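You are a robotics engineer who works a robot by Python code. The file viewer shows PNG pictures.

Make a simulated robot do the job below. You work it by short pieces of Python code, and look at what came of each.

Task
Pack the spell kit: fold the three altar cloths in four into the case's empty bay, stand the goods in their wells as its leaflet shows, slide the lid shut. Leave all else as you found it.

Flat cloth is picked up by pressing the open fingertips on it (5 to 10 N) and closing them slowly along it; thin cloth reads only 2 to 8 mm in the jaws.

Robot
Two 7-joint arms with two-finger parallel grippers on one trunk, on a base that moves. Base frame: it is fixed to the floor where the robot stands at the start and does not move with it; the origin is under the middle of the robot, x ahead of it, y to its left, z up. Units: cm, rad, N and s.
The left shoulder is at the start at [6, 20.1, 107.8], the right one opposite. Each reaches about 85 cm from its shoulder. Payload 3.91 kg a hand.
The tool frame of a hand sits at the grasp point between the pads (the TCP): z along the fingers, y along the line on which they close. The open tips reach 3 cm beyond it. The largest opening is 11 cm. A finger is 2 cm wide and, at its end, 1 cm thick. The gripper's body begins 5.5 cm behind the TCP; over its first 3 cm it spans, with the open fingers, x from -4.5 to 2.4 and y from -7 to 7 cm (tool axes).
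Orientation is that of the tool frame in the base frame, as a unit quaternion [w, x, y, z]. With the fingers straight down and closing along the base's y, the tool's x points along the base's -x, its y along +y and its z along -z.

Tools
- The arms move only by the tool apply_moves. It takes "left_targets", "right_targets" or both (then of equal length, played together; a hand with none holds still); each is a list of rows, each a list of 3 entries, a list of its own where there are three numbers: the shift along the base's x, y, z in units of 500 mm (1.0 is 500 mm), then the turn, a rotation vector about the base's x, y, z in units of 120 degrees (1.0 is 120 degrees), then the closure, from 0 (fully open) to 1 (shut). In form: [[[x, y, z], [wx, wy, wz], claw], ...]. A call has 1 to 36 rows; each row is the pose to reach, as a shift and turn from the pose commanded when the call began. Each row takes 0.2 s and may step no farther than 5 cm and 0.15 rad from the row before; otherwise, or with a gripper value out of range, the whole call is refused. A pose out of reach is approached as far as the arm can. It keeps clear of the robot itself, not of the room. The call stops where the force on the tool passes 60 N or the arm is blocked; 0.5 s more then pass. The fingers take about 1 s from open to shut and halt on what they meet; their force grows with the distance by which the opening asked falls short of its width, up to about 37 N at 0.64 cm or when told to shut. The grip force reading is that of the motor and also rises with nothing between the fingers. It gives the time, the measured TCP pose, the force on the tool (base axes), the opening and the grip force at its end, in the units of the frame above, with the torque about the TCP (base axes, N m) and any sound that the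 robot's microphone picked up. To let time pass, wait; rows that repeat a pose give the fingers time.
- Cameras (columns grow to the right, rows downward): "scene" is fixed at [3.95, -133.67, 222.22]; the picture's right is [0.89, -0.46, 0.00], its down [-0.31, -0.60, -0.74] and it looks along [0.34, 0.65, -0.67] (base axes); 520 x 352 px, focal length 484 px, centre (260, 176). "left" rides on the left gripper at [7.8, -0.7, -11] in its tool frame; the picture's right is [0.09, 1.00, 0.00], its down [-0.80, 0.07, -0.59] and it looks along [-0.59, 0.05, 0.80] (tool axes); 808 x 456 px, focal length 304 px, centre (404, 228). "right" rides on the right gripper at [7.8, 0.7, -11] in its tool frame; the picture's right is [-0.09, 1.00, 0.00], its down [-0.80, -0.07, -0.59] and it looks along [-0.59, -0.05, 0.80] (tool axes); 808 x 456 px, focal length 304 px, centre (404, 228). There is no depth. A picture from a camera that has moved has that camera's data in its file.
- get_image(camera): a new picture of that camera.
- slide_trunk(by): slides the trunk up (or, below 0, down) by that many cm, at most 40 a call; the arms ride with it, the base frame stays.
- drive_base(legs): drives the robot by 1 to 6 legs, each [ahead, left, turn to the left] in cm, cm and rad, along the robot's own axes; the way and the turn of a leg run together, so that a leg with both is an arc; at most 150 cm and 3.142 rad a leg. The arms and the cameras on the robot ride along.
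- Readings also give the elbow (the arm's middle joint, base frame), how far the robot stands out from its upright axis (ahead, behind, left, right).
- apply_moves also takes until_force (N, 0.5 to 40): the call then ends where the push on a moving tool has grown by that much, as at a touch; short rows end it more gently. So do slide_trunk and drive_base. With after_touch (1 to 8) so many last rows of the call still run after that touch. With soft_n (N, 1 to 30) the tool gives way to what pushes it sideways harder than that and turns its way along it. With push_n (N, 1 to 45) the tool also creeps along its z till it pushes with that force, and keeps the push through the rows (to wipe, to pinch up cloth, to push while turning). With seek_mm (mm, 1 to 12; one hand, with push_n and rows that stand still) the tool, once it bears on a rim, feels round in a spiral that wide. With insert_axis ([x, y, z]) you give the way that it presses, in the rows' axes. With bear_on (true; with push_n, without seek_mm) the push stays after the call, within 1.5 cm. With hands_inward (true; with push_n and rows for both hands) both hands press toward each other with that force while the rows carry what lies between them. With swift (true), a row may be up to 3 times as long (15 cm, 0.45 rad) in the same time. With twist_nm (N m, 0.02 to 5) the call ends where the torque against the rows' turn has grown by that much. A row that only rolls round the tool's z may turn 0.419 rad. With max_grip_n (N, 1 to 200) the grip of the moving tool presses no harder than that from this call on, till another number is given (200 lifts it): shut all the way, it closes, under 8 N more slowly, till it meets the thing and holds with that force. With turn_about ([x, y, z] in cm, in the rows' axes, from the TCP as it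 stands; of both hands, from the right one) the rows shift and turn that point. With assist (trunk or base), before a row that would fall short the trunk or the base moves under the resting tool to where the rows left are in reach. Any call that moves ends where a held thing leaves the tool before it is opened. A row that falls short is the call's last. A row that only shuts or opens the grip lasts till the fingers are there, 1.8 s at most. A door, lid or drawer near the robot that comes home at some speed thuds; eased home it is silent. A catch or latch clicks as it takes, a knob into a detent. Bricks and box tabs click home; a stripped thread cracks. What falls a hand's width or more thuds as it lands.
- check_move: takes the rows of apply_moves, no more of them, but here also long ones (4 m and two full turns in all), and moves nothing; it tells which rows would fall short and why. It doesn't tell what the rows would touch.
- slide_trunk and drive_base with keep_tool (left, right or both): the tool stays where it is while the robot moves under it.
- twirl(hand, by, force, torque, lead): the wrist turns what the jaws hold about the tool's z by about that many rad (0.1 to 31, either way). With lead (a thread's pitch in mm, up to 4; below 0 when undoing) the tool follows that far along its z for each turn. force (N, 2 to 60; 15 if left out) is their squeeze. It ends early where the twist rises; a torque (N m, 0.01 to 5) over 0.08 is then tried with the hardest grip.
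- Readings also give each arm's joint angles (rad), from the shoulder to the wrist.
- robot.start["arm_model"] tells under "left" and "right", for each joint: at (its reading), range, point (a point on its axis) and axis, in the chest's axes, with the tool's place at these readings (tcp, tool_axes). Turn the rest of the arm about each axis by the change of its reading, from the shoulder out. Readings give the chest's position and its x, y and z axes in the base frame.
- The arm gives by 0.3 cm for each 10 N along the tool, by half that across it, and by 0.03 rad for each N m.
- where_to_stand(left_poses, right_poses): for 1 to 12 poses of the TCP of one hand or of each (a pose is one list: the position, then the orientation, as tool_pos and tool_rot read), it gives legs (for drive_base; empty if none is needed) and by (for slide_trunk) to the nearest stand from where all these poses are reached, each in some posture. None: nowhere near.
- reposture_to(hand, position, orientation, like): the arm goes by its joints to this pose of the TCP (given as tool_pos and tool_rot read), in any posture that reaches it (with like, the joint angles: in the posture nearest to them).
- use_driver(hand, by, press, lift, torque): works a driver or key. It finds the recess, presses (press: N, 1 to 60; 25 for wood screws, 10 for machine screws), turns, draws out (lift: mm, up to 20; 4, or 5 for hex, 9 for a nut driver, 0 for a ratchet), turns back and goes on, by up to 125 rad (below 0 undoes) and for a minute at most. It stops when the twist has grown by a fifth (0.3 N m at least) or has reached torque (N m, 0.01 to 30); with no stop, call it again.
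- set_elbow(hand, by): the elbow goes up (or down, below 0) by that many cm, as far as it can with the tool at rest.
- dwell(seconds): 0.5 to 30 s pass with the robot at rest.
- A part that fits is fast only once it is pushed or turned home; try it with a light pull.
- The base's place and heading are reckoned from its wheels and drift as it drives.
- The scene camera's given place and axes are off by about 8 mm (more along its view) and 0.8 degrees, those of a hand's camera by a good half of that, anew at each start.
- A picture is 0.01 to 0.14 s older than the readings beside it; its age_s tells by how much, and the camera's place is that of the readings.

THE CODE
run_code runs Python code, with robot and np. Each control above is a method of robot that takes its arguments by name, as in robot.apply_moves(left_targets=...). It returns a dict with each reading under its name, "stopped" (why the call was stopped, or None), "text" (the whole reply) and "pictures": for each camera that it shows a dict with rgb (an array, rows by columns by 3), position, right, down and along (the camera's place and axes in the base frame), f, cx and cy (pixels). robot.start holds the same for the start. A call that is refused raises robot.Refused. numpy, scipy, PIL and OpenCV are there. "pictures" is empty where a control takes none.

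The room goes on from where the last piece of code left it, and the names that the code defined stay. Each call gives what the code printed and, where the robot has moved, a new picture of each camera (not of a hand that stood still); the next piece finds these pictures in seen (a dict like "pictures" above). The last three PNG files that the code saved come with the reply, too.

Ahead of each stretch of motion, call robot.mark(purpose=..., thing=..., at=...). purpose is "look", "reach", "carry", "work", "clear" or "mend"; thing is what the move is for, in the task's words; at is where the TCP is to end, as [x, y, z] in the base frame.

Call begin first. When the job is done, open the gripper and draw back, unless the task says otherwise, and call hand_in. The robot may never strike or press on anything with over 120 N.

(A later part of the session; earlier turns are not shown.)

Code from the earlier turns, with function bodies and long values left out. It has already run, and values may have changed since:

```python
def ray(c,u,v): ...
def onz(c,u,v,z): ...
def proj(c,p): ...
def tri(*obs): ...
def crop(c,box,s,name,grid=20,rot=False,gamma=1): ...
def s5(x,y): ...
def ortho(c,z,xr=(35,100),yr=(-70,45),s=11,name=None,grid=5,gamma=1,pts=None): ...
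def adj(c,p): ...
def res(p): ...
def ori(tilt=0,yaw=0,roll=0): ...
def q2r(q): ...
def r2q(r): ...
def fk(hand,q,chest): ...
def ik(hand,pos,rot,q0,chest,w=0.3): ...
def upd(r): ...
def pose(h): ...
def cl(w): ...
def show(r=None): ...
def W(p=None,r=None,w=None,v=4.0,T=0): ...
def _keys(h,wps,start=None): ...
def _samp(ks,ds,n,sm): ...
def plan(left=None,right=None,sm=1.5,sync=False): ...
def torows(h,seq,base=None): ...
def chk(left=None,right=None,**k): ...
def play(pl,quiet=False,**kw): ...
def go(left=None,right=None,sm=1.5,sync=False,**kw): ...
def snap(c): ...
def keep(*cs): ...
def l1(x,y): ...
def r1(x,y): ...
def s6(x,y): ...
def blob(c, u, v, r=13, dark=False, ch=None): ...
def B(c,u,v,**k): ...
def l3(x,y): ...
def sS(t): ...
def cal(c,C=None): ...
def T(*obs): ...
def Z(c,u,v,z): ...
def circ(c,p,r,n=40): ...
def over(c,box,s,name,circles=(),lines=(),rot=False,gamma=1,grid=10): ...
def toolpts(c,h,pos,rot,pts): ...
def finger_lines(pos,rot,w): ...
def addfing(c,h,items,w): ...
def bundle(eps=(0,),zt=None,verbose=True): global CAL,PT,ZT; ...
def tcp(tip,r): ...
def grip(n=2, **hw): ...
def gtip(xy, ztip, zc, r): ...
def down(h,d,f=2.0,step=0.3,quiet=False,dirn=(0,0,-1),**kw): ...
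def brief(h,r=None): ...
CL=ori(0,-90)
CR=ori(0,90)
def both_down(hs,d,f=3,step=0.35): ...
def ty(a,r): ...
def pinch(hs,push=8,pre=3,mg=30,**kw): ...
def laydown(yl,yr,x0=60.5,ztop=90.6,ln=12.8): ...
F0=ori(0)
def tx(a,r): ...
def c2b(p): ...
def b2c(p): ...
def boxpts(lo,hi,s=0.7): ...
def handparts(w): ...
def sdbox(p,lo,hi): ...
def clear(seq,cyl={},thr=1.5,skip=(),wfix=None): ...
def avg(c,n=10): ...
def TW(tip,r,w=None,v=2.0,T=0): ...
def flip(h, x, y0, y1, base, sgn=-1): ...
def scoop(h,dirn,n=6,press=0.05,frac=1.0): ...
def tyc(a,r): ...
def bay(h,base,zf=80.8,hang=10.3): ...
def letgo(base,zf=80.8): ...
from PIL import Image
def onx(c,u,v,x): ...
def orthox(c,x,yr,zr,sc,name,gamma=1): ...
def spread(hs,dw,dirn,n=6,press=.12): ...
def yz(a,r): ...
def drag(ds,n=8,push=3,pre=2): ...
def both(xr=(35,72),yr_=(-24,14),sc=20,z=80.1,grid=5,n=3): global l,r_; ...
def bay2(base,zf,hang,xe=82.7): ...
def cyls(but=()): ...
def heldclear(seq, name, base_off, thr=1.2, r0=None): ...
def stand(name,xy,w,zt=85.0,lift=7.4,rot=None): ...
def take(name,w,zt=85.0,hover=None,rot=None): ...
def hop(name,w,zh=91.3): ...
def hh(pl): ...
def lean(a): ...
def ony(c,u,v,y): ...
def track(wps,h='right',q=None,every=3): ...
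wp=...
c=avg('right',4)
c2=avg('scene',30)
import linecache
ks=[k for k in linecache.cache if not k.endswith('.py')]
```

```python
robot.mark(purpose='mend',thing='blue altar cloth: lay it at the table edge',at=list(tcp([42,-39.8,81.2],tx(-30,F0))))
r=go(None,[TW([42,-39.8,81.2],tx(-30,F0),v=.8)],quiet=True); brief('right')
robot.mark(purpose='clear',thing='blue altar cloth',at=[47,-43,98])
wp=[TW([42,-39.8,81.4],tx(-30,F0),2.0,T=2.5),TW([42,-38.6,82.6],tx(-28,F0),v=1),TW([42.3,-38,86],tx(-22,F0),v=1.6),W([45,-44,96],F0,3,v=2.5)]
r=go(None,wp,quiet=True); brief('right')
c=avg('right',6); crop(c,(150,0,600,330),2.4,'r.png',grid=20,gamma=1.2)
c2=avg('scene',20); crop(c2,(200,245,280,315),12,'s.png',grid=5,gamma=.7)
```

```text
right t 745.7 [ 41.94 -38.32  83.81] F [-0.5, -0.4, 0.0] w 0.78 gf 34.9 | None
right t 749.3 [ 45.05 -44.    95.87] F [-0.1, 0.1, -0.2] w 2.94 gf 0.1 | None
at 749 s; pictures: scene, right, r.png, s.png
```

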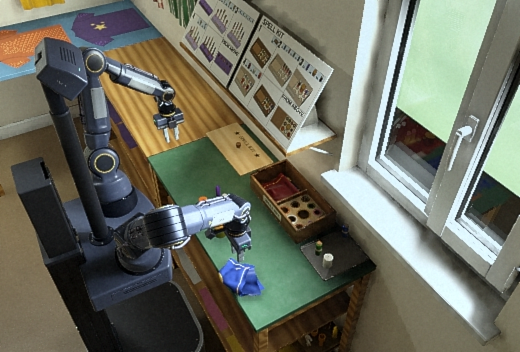

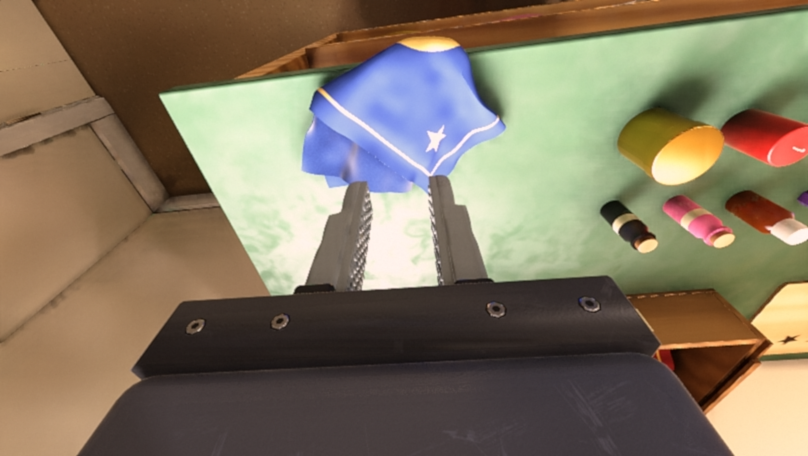

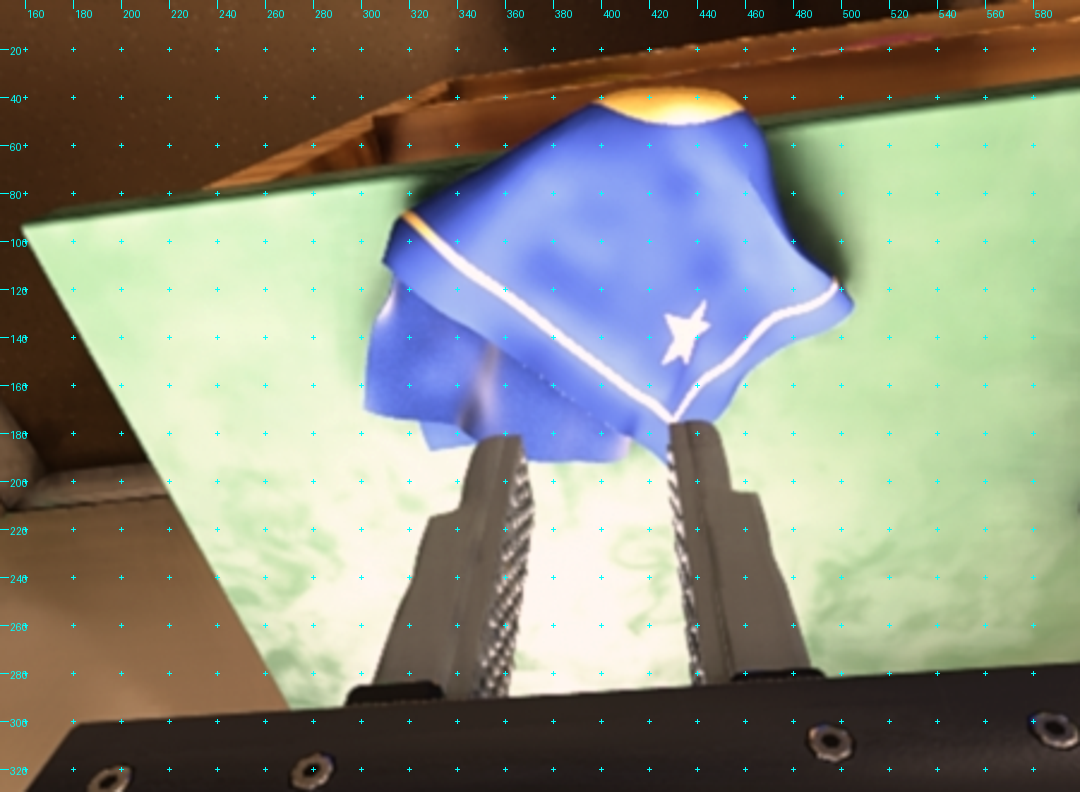

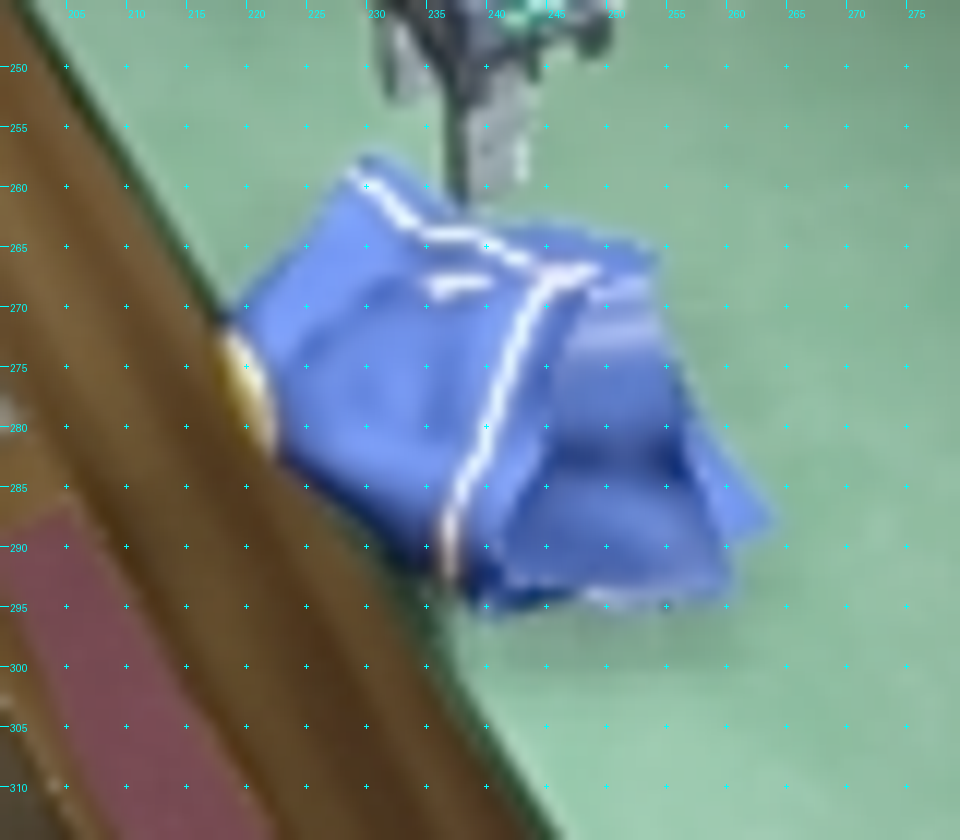

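```python
BR=c; BS=c2
ortho(cal(c2),80.8,(34,56),(-58,-30),34,'o.png',grid=2,gamma=.7)
ortho(cal(c),80.8,(34,56),(-58,-30),34,'o2.png',grid=2,gamma=1.3)
print(T((c,302,170),(c2,260.3,294.2)),T((c,329,187),(c2,264,288)),T((c,505,127),(c2,230,257.3)),T((c,430,175),(c2,244.5,267.5)),T((c,430,38),(c2,219,277)),T((c,310,108),(c2,241,292)))
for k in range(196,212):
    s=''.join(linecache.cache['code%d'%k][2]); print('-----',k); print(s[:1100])
```

```text
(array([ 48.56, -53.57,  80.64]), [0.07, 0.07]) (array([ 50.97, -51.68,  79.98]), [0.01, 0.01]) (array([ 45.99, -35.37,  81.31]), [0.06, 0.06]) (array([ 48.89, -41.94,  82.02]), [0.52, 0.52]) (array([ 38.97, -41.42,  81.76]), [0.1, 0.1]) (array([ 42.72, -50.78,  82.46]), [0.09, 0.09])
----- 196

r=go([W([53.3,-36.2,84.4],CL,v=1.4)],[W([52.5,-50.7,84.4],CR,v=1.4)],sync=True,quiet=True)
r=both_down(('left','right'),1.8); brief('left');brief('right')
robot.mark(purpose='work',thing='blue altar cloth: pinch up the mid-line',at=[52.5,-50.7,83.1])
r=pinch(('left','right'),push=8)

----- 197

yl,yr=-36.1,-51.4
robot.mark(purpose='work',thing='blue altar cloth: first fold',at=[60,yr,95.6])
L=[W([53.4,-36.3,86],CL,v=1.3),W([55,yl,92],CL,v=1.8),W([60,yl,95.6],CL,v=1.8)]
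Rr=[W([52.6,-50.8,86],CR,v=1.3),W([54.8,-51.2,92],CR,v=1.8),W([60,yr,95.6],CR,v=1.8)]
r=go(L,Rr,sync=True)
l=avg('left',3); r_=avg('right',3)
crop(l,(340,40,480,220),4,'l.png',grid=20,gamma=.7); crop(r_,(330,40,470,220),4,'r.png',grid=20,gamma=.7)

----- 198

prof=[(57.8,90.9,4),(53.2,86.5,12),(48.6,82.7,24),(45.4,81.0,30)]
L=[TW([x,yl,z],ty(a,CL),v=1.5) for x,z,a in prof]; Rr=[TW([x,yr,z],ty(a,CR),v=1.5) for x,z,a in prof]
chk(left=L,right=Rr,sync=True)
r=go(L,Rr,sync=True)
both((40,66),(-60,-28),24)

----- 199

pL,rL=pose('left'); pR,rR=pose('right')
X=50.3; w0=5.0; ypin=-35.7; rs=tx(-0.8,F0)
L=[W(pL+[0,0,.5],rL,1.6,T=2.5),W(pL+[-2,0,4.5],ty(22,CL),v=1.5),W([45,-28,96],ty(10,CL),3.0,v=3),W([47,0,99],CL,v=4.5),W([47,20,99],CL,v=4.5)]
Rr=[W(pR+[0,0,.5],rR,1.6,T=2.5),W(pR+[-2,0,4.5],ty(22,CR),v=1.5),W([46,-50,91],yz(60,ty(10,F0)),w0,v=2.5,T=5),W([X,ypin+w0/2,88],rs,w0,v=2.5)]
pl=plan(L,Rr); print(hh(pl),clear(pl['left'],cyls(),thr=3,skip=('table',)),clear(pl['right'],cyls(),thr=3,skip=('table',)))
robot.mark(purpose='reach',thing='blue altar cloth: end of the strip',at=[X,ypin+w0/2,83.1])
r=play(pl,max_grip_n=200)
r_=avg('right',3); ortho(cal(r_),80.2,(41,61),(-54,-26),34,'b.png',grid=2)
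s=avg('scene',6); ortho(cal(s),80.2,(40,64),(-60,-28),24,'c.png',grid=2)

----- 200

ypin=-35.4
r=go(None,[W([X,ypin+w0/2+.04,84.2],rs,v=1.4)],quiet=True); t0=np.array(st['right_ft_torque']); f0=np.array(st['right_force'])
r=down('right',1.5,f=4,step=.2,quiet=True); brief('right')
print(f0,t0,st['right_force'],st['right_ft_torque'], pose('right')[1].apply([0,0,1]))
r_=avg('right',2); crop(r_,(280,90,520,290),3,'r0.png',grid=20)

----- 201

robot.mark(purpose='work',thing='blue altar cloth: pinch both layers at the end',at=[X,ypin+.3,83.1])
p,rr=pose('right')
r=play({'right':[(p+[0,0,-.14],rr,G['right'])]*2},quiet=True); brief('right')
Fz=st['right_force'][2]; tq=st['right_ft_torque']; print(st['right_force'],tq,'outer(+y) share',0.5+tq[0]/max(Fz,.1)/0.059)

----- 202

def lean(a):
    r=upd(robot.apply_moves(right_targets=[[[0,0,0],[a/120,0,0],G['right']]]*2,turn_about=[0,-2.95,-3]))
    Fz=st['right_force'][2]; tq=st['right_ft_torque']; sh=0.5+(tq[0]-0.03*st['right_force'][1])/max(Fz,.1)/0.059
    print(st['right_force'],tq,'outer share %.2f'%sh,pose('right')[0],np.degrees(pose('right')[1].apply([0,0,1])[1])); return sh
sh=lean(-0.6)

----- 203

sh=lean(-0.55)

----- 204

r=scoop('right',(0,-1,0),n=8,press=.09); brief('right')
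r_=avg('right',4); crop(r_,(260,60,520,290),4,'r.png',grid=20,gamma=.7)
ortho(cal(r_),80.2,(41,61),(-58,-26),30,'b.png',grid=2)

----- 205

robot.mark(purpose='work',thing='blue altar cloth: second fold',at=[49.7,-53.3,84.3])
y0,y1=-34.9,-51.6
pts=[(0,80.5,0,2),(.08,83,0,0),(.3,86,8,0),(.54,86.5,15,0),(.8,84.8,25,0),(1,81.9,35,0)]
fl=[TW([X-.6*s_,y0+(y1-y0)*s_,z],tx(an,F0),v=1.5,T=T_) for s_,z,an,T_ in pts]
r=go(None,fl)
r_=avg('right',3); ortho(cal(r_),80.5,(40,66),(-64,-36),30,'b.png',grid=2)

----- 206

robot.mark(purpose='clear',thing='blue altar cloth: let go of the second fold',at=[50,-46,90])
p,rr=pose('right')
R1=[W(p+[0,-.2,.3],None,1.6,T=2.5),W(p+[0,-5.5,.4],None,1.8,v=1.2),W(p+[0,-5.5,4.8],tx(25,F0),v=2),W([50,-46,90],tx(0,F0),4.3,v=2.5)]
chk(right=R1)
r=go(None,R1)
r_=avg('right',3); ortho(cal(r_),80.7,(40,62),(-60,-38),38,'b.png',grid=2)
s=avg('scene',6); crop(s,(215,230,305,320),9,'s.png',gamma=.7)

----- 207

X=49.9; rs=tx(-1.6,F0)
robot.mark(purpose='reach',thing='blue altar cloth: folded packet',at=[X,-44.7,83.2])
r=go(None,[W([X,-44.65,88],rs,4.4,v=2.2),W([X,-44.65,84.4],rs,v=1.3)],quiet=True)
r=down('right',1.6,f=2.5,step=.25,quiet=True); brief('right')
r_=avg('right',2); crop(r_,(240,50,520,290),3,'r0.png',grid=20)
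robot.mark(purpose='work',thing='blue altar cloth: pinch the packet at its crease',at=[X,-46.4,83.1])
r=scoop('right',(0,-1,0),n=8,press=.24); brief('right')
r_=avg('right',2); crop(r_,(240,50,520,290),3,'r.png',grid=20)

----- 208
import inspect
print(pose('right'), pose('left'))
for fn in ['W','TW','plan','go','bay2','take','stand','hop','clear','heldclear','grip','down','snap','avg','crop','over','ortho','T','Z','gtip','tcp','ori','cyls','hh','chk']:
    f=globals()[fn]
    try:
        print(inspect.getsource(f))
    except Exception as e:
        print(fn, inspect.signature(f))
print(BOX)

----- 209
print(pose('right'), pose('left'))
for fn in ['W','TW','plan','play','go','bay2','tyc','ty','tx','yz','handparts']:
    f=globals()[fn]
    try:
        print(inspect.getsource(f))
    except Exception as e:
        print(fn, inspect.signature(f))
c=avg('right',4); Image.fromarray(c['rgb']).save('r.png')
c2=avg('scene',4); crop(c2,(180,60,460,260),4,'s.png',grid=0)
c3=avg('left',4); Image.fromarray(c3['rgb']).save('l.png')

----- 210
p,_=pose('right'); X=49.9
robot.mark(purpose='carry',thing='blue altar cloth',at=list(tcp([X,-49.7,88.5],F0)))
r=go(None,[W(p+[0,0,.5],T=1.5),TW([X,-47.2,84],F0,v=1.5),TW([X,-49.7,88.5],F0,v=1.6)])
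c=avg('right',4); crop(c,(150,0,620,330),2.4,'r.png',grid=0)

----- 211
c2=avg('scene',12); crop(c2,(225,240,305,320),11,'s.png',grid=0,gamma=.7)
at 749 s; pictures: o.png, o2.png
```

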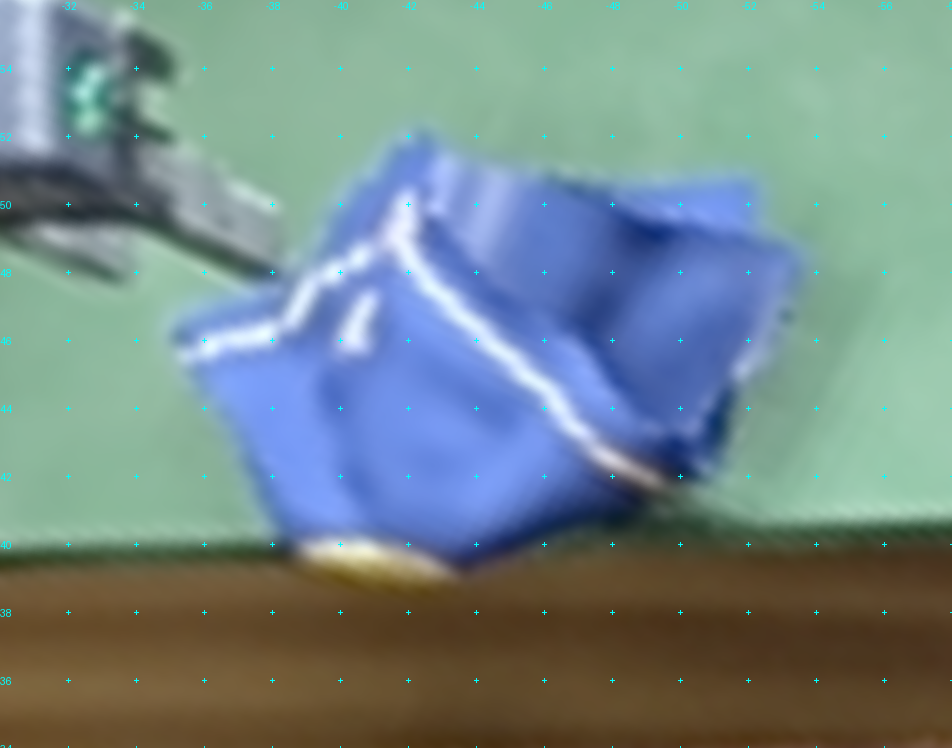

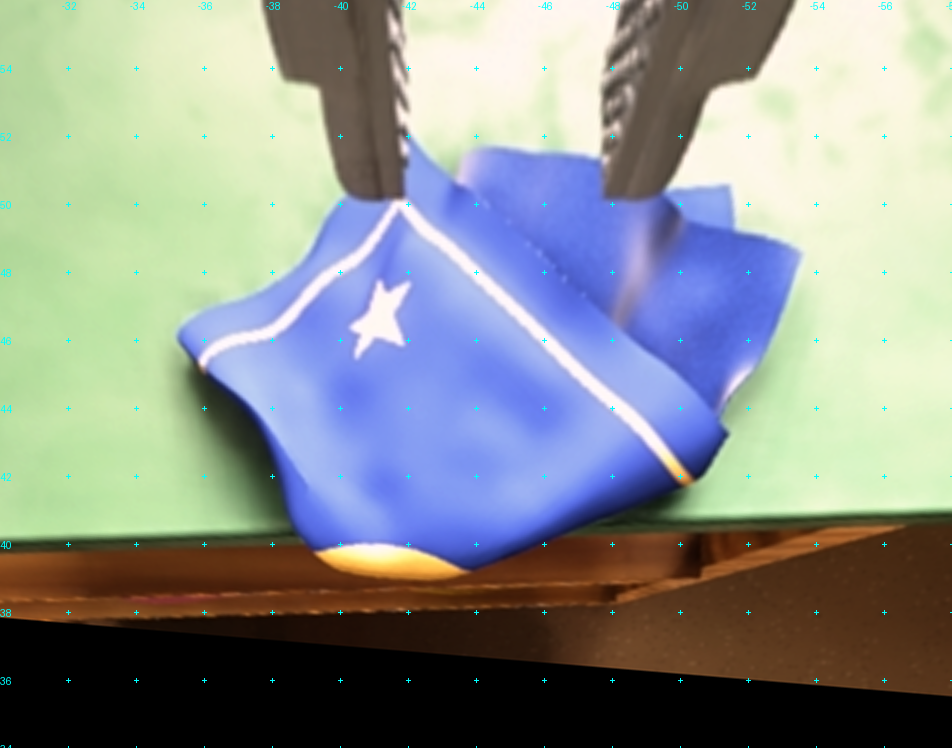

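```python
c=avg('right',24); BR=c
rgb=c['rgb'].astype(float)
sub=rgb[90:215,285:445]; 
im=Image.fromarray(np.clip((sub-60)*1.35,0,255).astype(np.uint8)).resize((160*7,125*7),Image.LANCZOS).rotate(180); im.save('r.png')
c2=avg('scene',40); BS=c2; crop(c2,(215,252,270,302),18,'s.png',grid=0,gamma=.9)
```

```text
at 749 s; pictures: r.png, s.png
```

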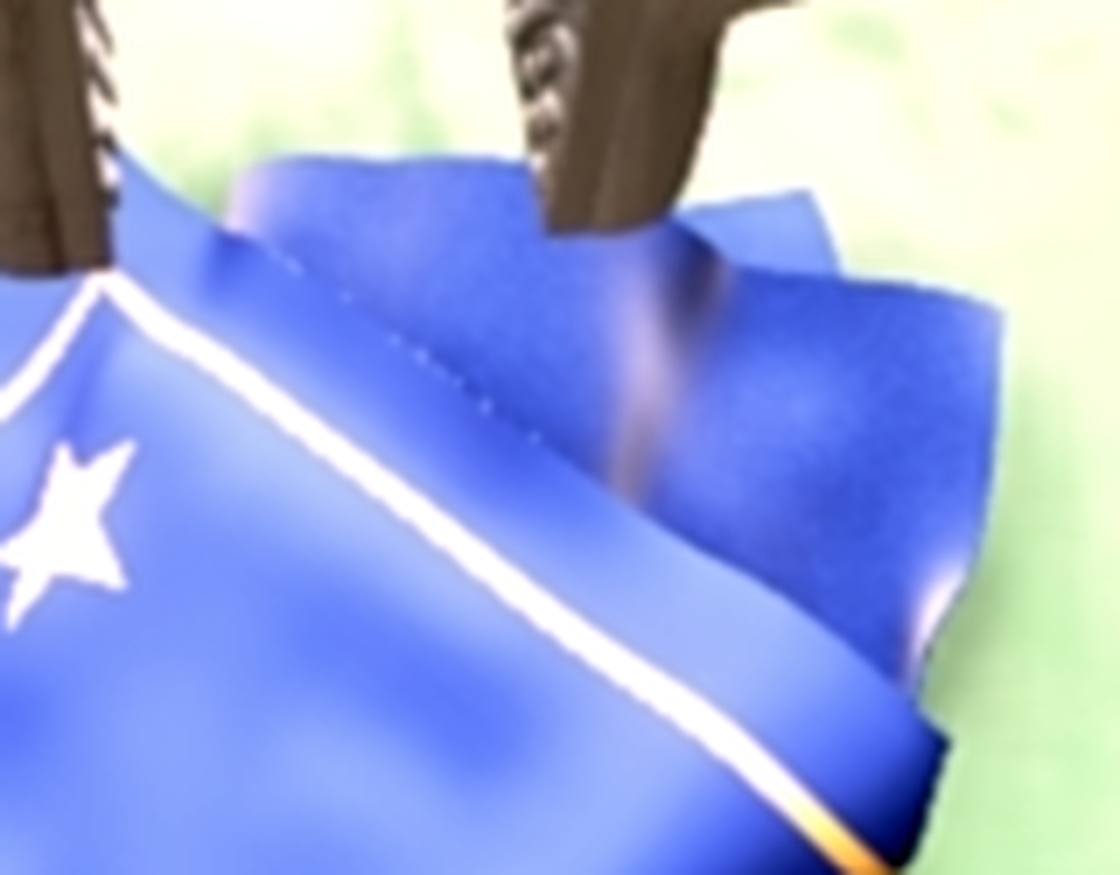

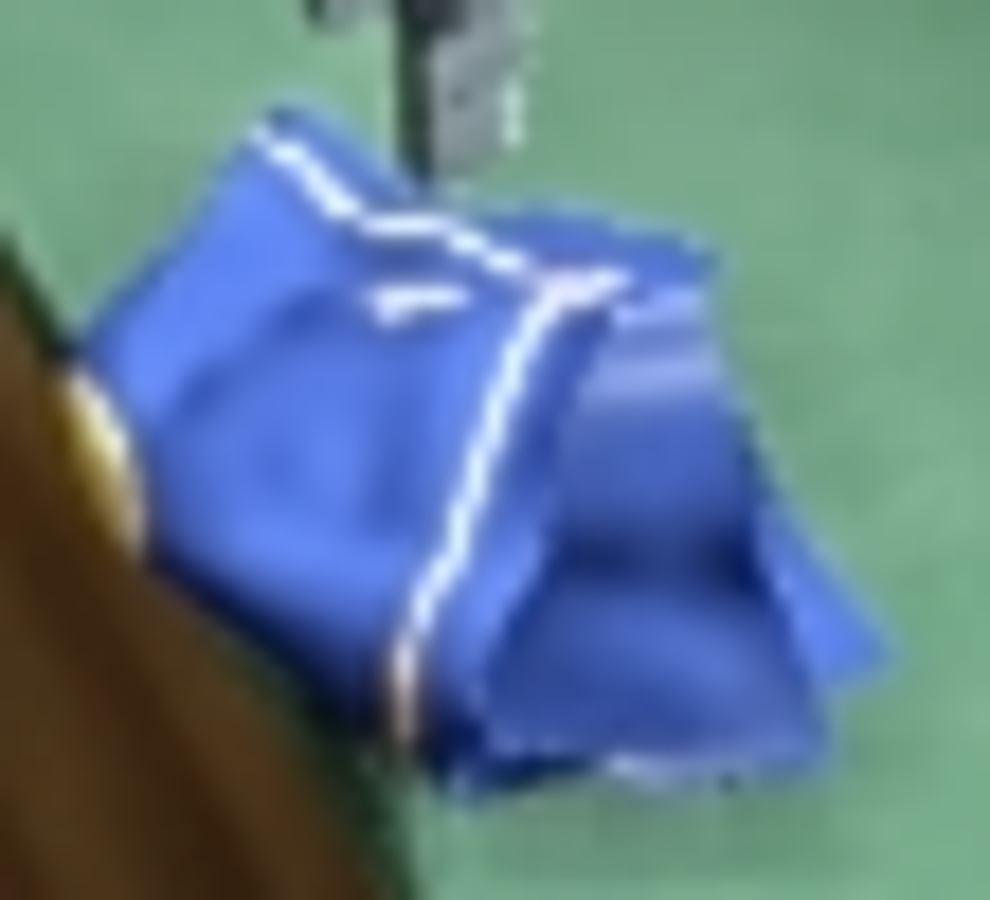

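```python
n_=np.array([.45,-.89,0]); Pb=np.array([47.55,-51.75,0]); w=3.5; C_=Pb+n_*w/2; rs=yz(27,F0)
wp=[W([C_[0]-.5,C_[1]+1,88],rs,w,v=2.8),W([C_[0],C_[1],84.2],rs,v=1.5)]
chk(None,wp)
robot.mark(purpose='mend',thing='blue altar cloth: pinch a corner to open it',at=[C_[0],C_[1],83.1])
r=go(None,wp,quiet=True)
r=down('right',1.4,f=2.5,step=.25,quiet=True); brief('right')
r_=avg('right',3); crop(r_,(270,70,530,290),4,'r0.png',grid=20,gamma=1)
```

```text
9 rows: every row is in reach
right t 753.3 [ 48.27 -53.28  83.22] F [0.0, -0.2, 0.7] w 3.35 gf 0.1 | stopped in row 6 (right hand): the force on the tool changed by as much as was asked; the commanded pose now lies on the row's line, as far along as the tool got
at 753 s; pictures: scene, right, r0.png
```

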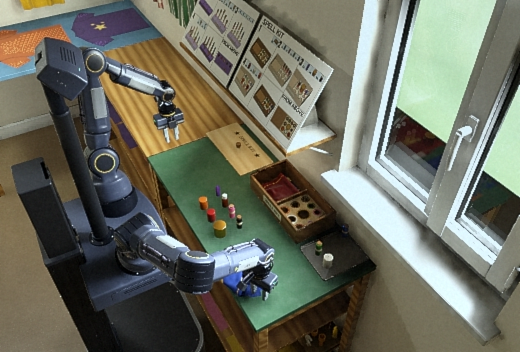

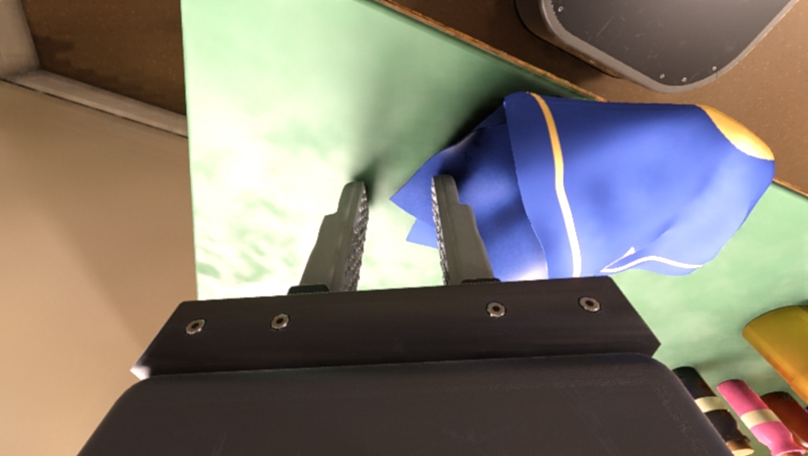

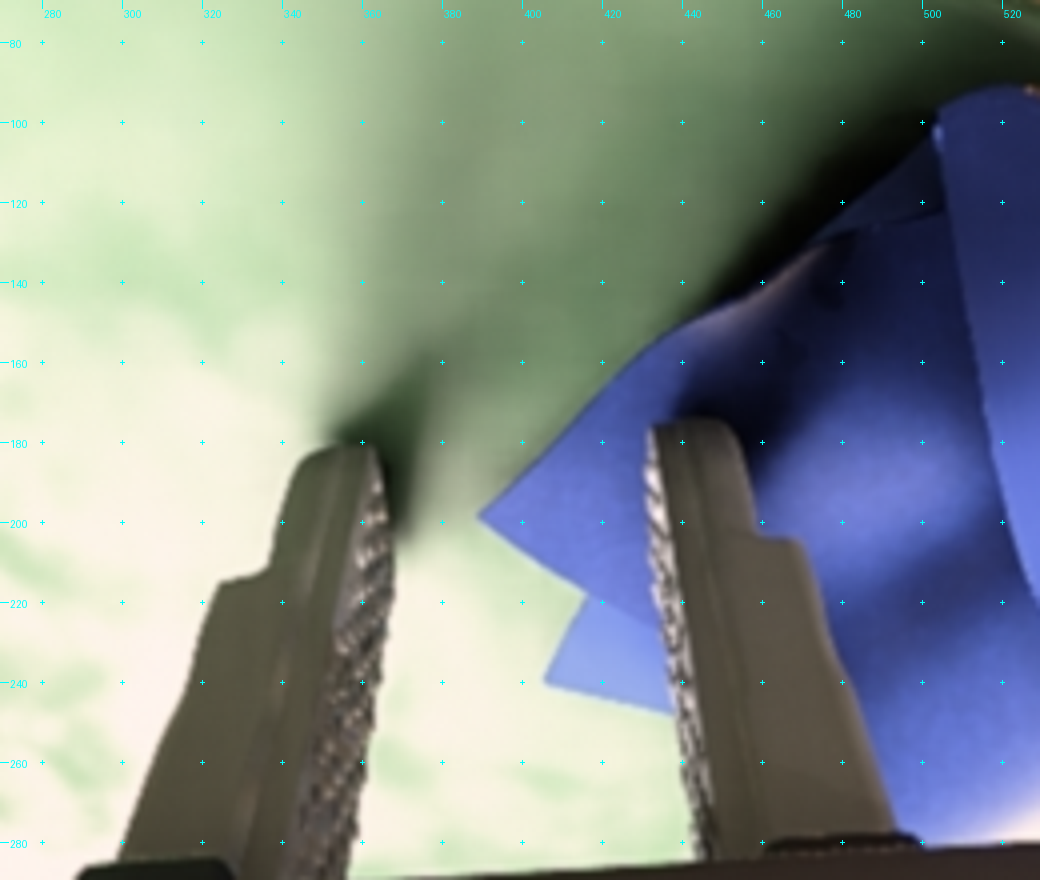

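```python
r=scoop('right',-n_,n=5,press=.16,frac=.7); brief('right')
r_=avg('right',3); crop(r_,(270,70,530,290),3,'r0.png',grid=20,gamma=1)
p,rr=pose('right')
robot.mark(purpose='mend',thing='blue altar cloth: open the second fold',at=[47.5,-30,84.6])
r=go(None,[W(p+[0,0,.5],T=1.5),TW([47.6,-50,83.8],yz(22,F0),v=1.5)],quiet=True); brief('right')
r_=avg('right',3); crop(r_,(270,70,530,290),3,'r.png',grid=20,gamma=1)
```

```text
right t 755.7 [ 47.87 -52.49  83.16] F [0.4, -2.6, 5.4] w 0.15 gf 36.9 | None
right t 757.5 [ 47.57 -49.85  86.73] F [-0.1, 0.0, 0.2] w 0.15 gf 37.3 | None
at 758 s; pictures: scene, right, r0.png, r.png
```

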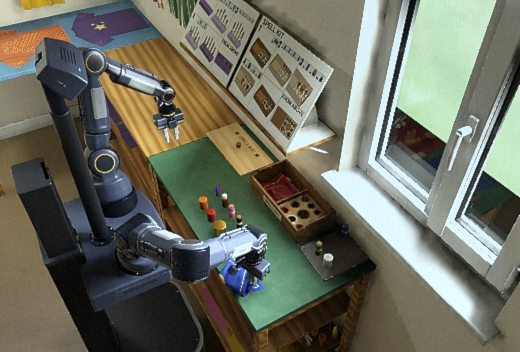

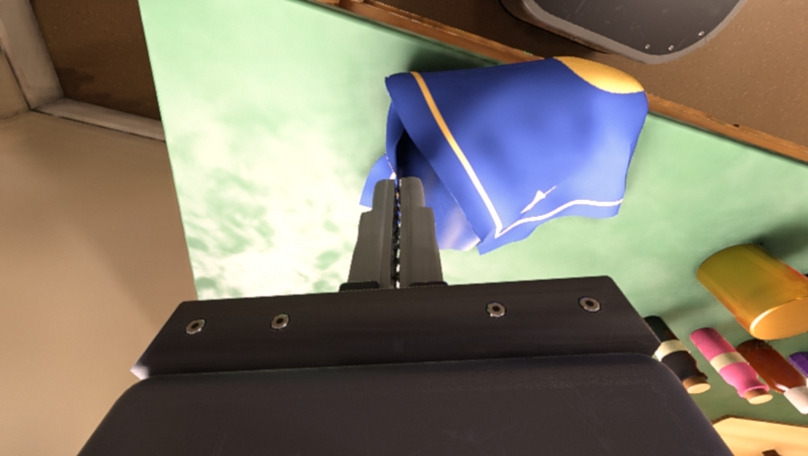

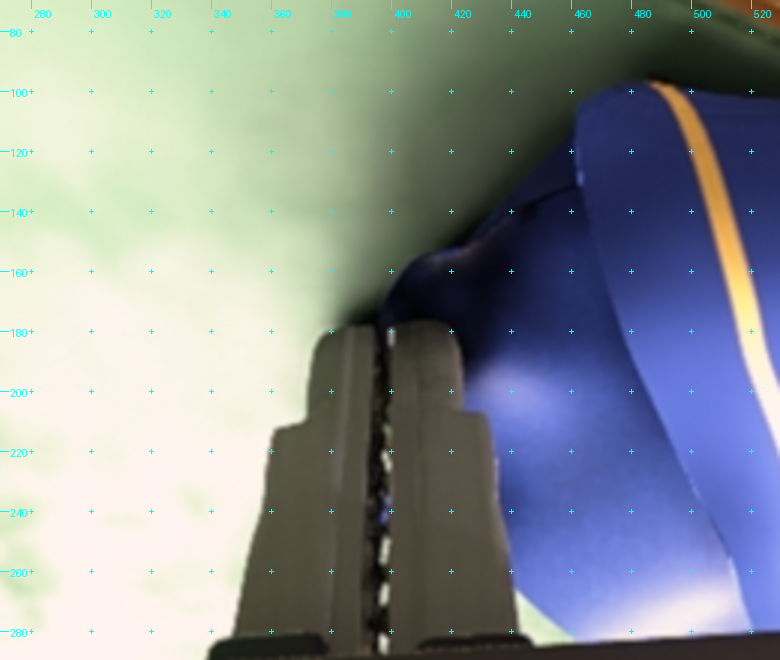

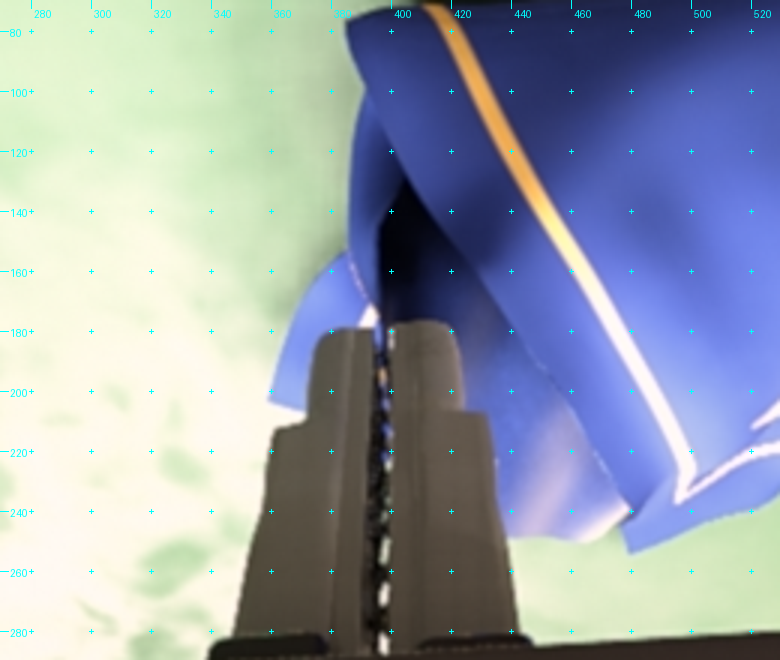

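```python
wp=[TW([48,-46,88.5],yz(12,F0),v=1.6),TW([48.5,-40.5,89.5],yz(0,tx(-4,F0)),v=1.6),TW([48.7,-34.5,86.5],yz(-12,tx(-10,F0)),v=1.6),TW([48.7,-30.3,82],yz(-20,tx(-15,F0)),v=1.5)]
print(clear(plan(None,wp)['right'],cyls(),thr=3,skip=('table',))); chk(None,wp)
r=go(None,wp,quiet=True); brief('right')
c=avg('right',4); ortho(cal(c),80.6,(34,60),(-58,-24),30,'o2.png',grid=2,gamma=1.2)
c2=avg('scene',12); crop(c2,(195,225,280,305),11,'s.png',grid=0,gamma=.8)
```

```text
{('fing', 'tin'): (2.34, 17), ('body', 'black'): (2.53, 17)}
18 rows: every row is in reach
right t 762.7 [ 48.97 -29.56  84.92] F [0.0, -0.4, -0.9] w 0.15 gf 36.8 | None
at 763 s; pictures: scene, right, o2.png, s.png
```

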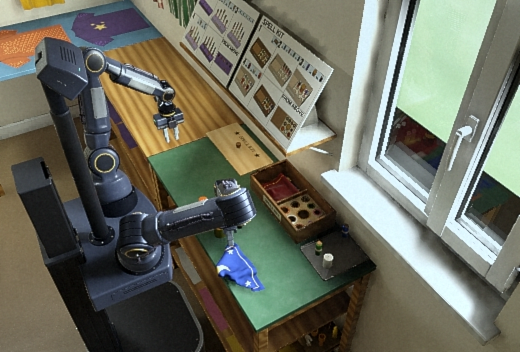

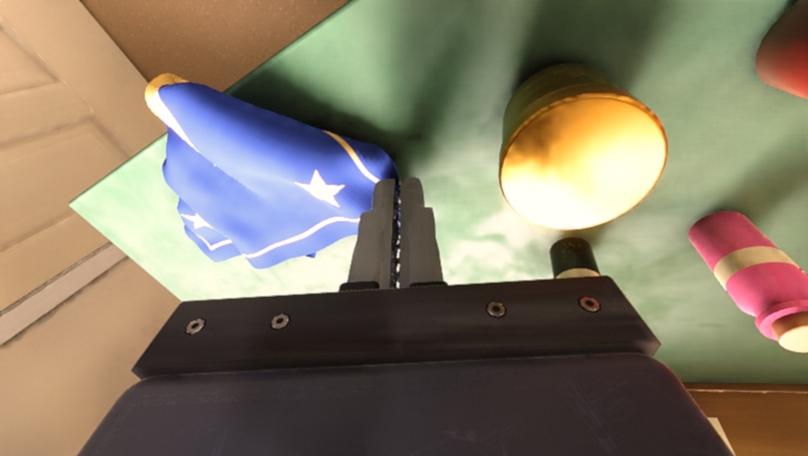

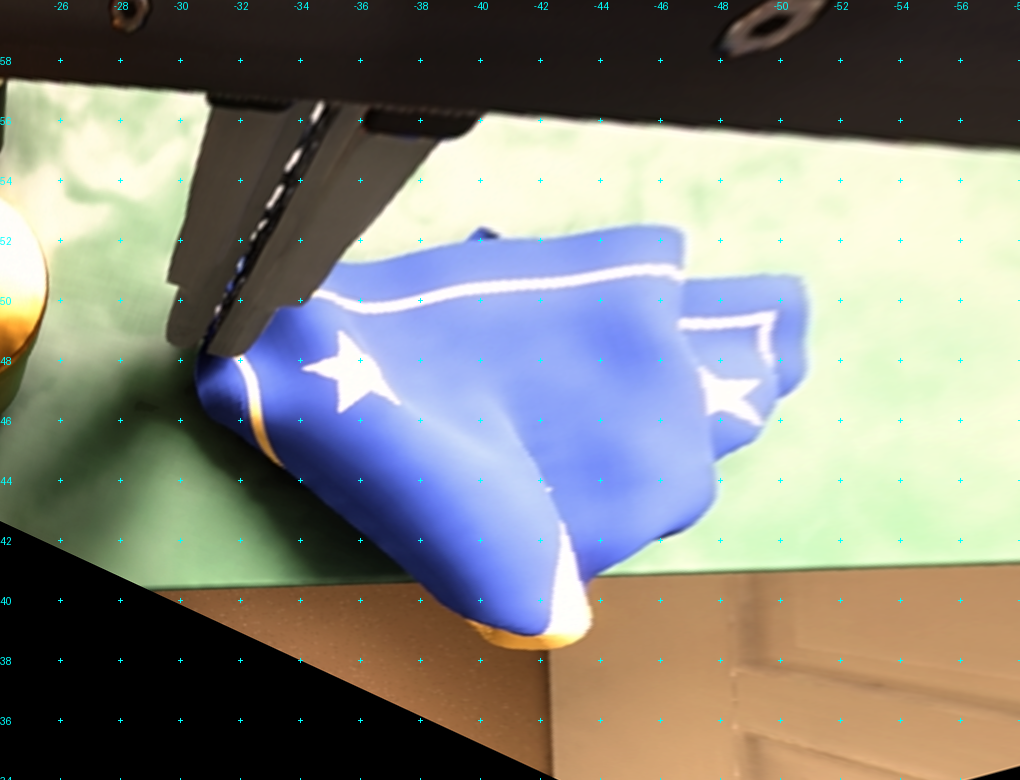

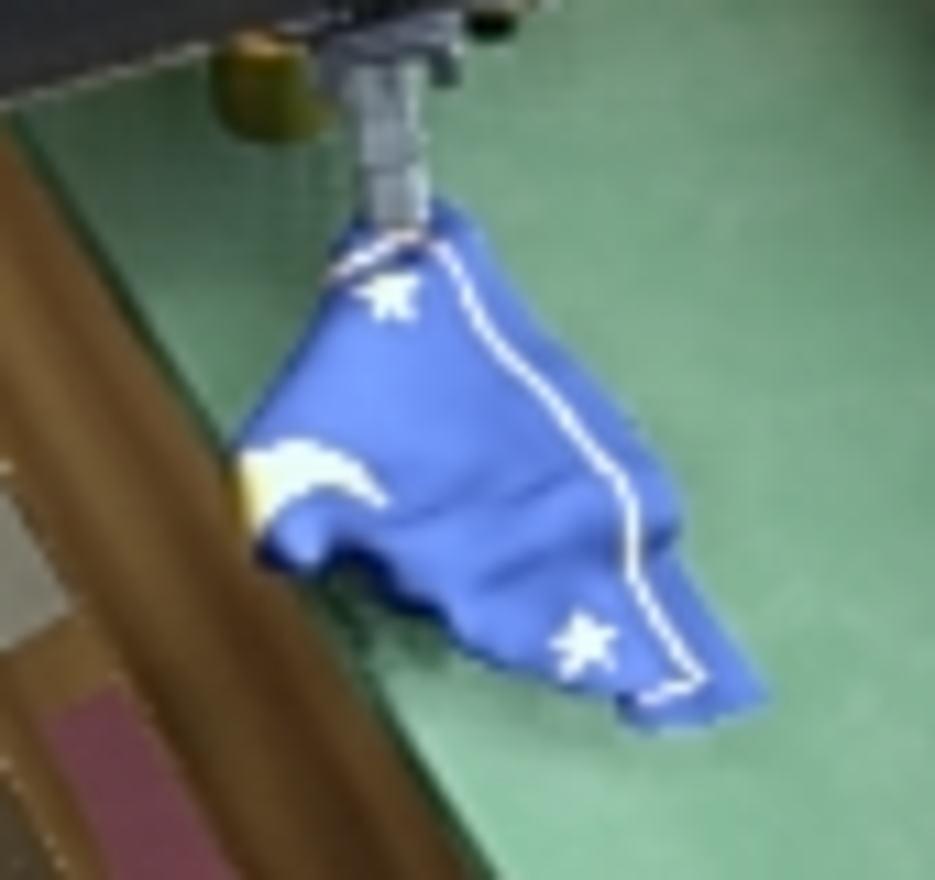

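```python
rz=yz(-20,tx(-3,F0))
R1=[TW([48.8,-30.4,81.0],rz,v=1),TW([48.8,-30.4,81.0],rz,1.2,T=2.5),TW([49.2,-29.3,81.5],rz,v=.8),TW([49.2,-29.5,85],rz,v=1.6),W([50,-38,92],yz(20,F0),3.2,v=3.5),W([50,-50,90],yz(60,F0),v=3.5)]
L1=[W(T=10),W([47,0,99],CL,3.2,v=4.5),W([48,-27,94],CL,v=4.5)]
pl=plan(L1,R1); print(hh(pl),clear(pl['right'],cyls(),thr=2.5,skip=('table',)),clear(pl['left'],cyls(),thr=2.5,skip=('table',)))
chk(L1,R1)
```

```text
11.11 {('fing', 'tin'): (1.81, 7)} {}
23 rows: every row is in reach
at 763 s; pictures: scene
```

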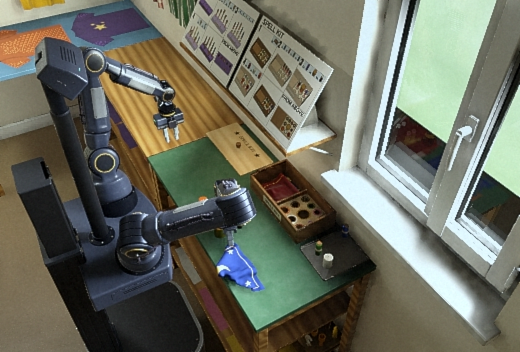

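```python
robot.mark(purpose='mend',thing='blue altar cloth: go to its two corners',at=[50,-50,90])
r=play(pl,quiet=True); brief('left'); brief('right')
l=avg('left',4); c=avg('right',4)
ortho(cal(l),80.3,(38,58),(-46,-22),36,'o1.png',grid=1,gamma=1.0)
ortho(cal(c),80.3,(38,58),(-58,-34),36,'o2.png',grid=1,gamma=1.2)
```

```text
left t 768.7 [ 47.94 -26.94  94.03] F [0.0, -0.1, -0.2] w 3.16 gf 0.1 | None
right t 768.7 [ 49.96 -50.    90.01] F [-0.4, -0.1, 0.4] w 3.1 gf 0.1 | None
at 769 s; pictures: scene, right, left, o1.png, o2.png
```

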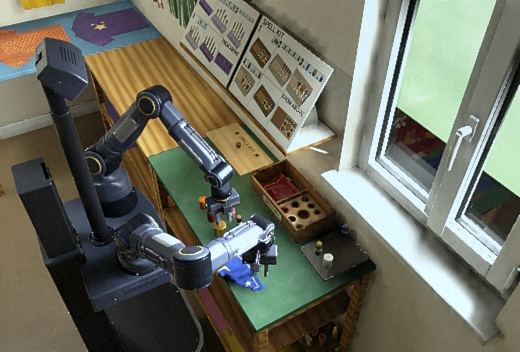

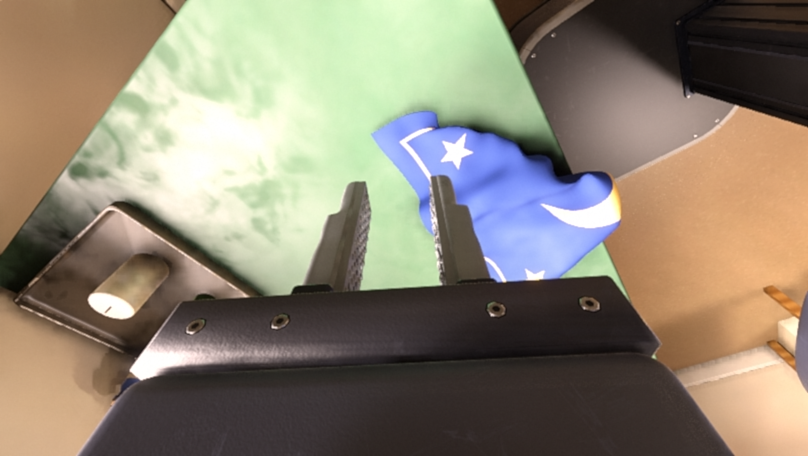

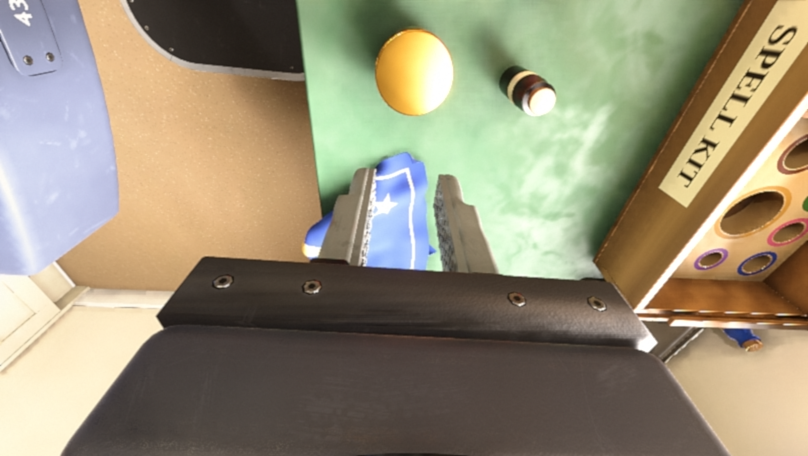

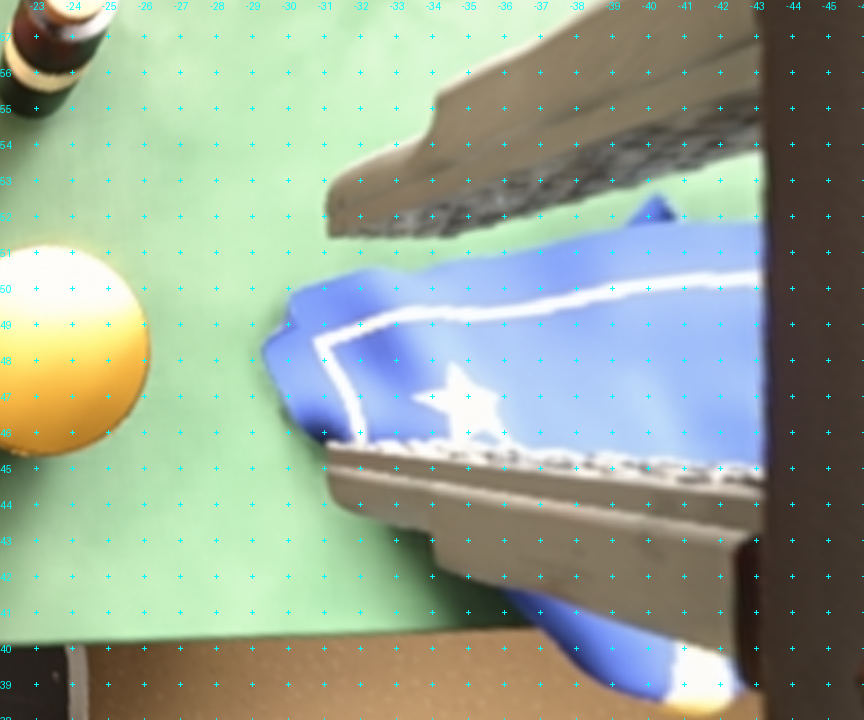

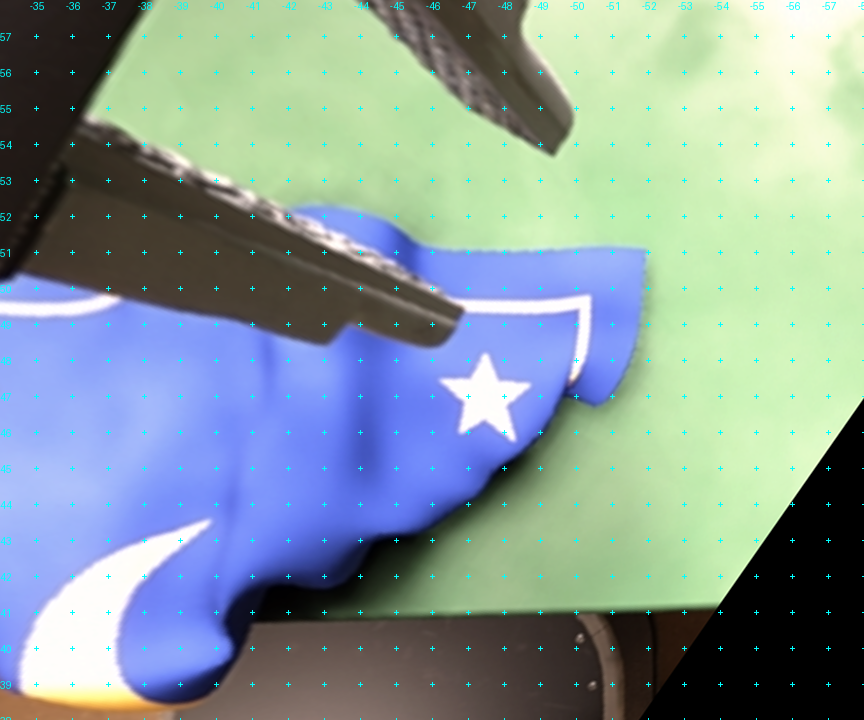

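```python
rl=yz(15,ty(1.5,CL)); rr_=yz(-12,ty(1.5,CR))
nl=np.array([np.cos(np.radians(15)),np.sin(np.radians(15)),0]); nr=np.array([np.cos(np.radians(-12)),np.sin(np.radians(-12)),0])
Cl=np.array([48.1,-31.45,0])+nl*1.6; Cr=np.array([49.1,-50.35,0])+nr*1.55
L1=[TW([Cl[0],Cl[1],85],rl,v=2.2),TW([Cl[0],Cl[1],81.3],rl,v=1.3)]
R1=[TW([Cr[0],Cr[1],84],rr_,v=2.2),TW([Cr[0],Cr[1],81.3],rr_,v=1.3)]
pl=plan(L1,R1,sync=True); print(hh(pl),clear(pl['left'],cyls(),thr=2.5,skip=('table',))); chk(L1,R1,sync=True)
robot.mark(purpose='mend',thing='blue altar cloth: pinch two corners',at=[Cr[0],Cr[1],83.1])
r=play(pl,quiet=True)
r=both_down(('left','right'),1.5,f=2.5,step=.25); brief('left'); brief('right')
l=avg('left',2); r_=avg('right',2)
crop(l,(300,90,520,280),4,'l.png',grid=20,gamma=.9); crop(r_,(280,90,500,280),4,'r.png',grid=20,gamma=.9)
```

```text
7.47 {}
8 rows: every row is in reach
left t 772.3 [ 49.61 -31.    83.28] F [-0.1, -0.1, -0.1] w 3.16 gf 0.1 | stopped in row 6 (right hand): the force on the tool changed by as much as was asked; the commanded pose now lies on the row's line, as far along as the tool got
right t 772.3 [ 50.56 -50.7   83.22] F [0.3, 0.2, 0.4] w 3.1 gf 0.0 | stopped in row 6 (right hand): the force on the tool changed by as much as was asked; the commanded pose now lies on the row's line, as far along as the tool got
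at 772 s; pictures: scene, right, left, l.png, r.png
```

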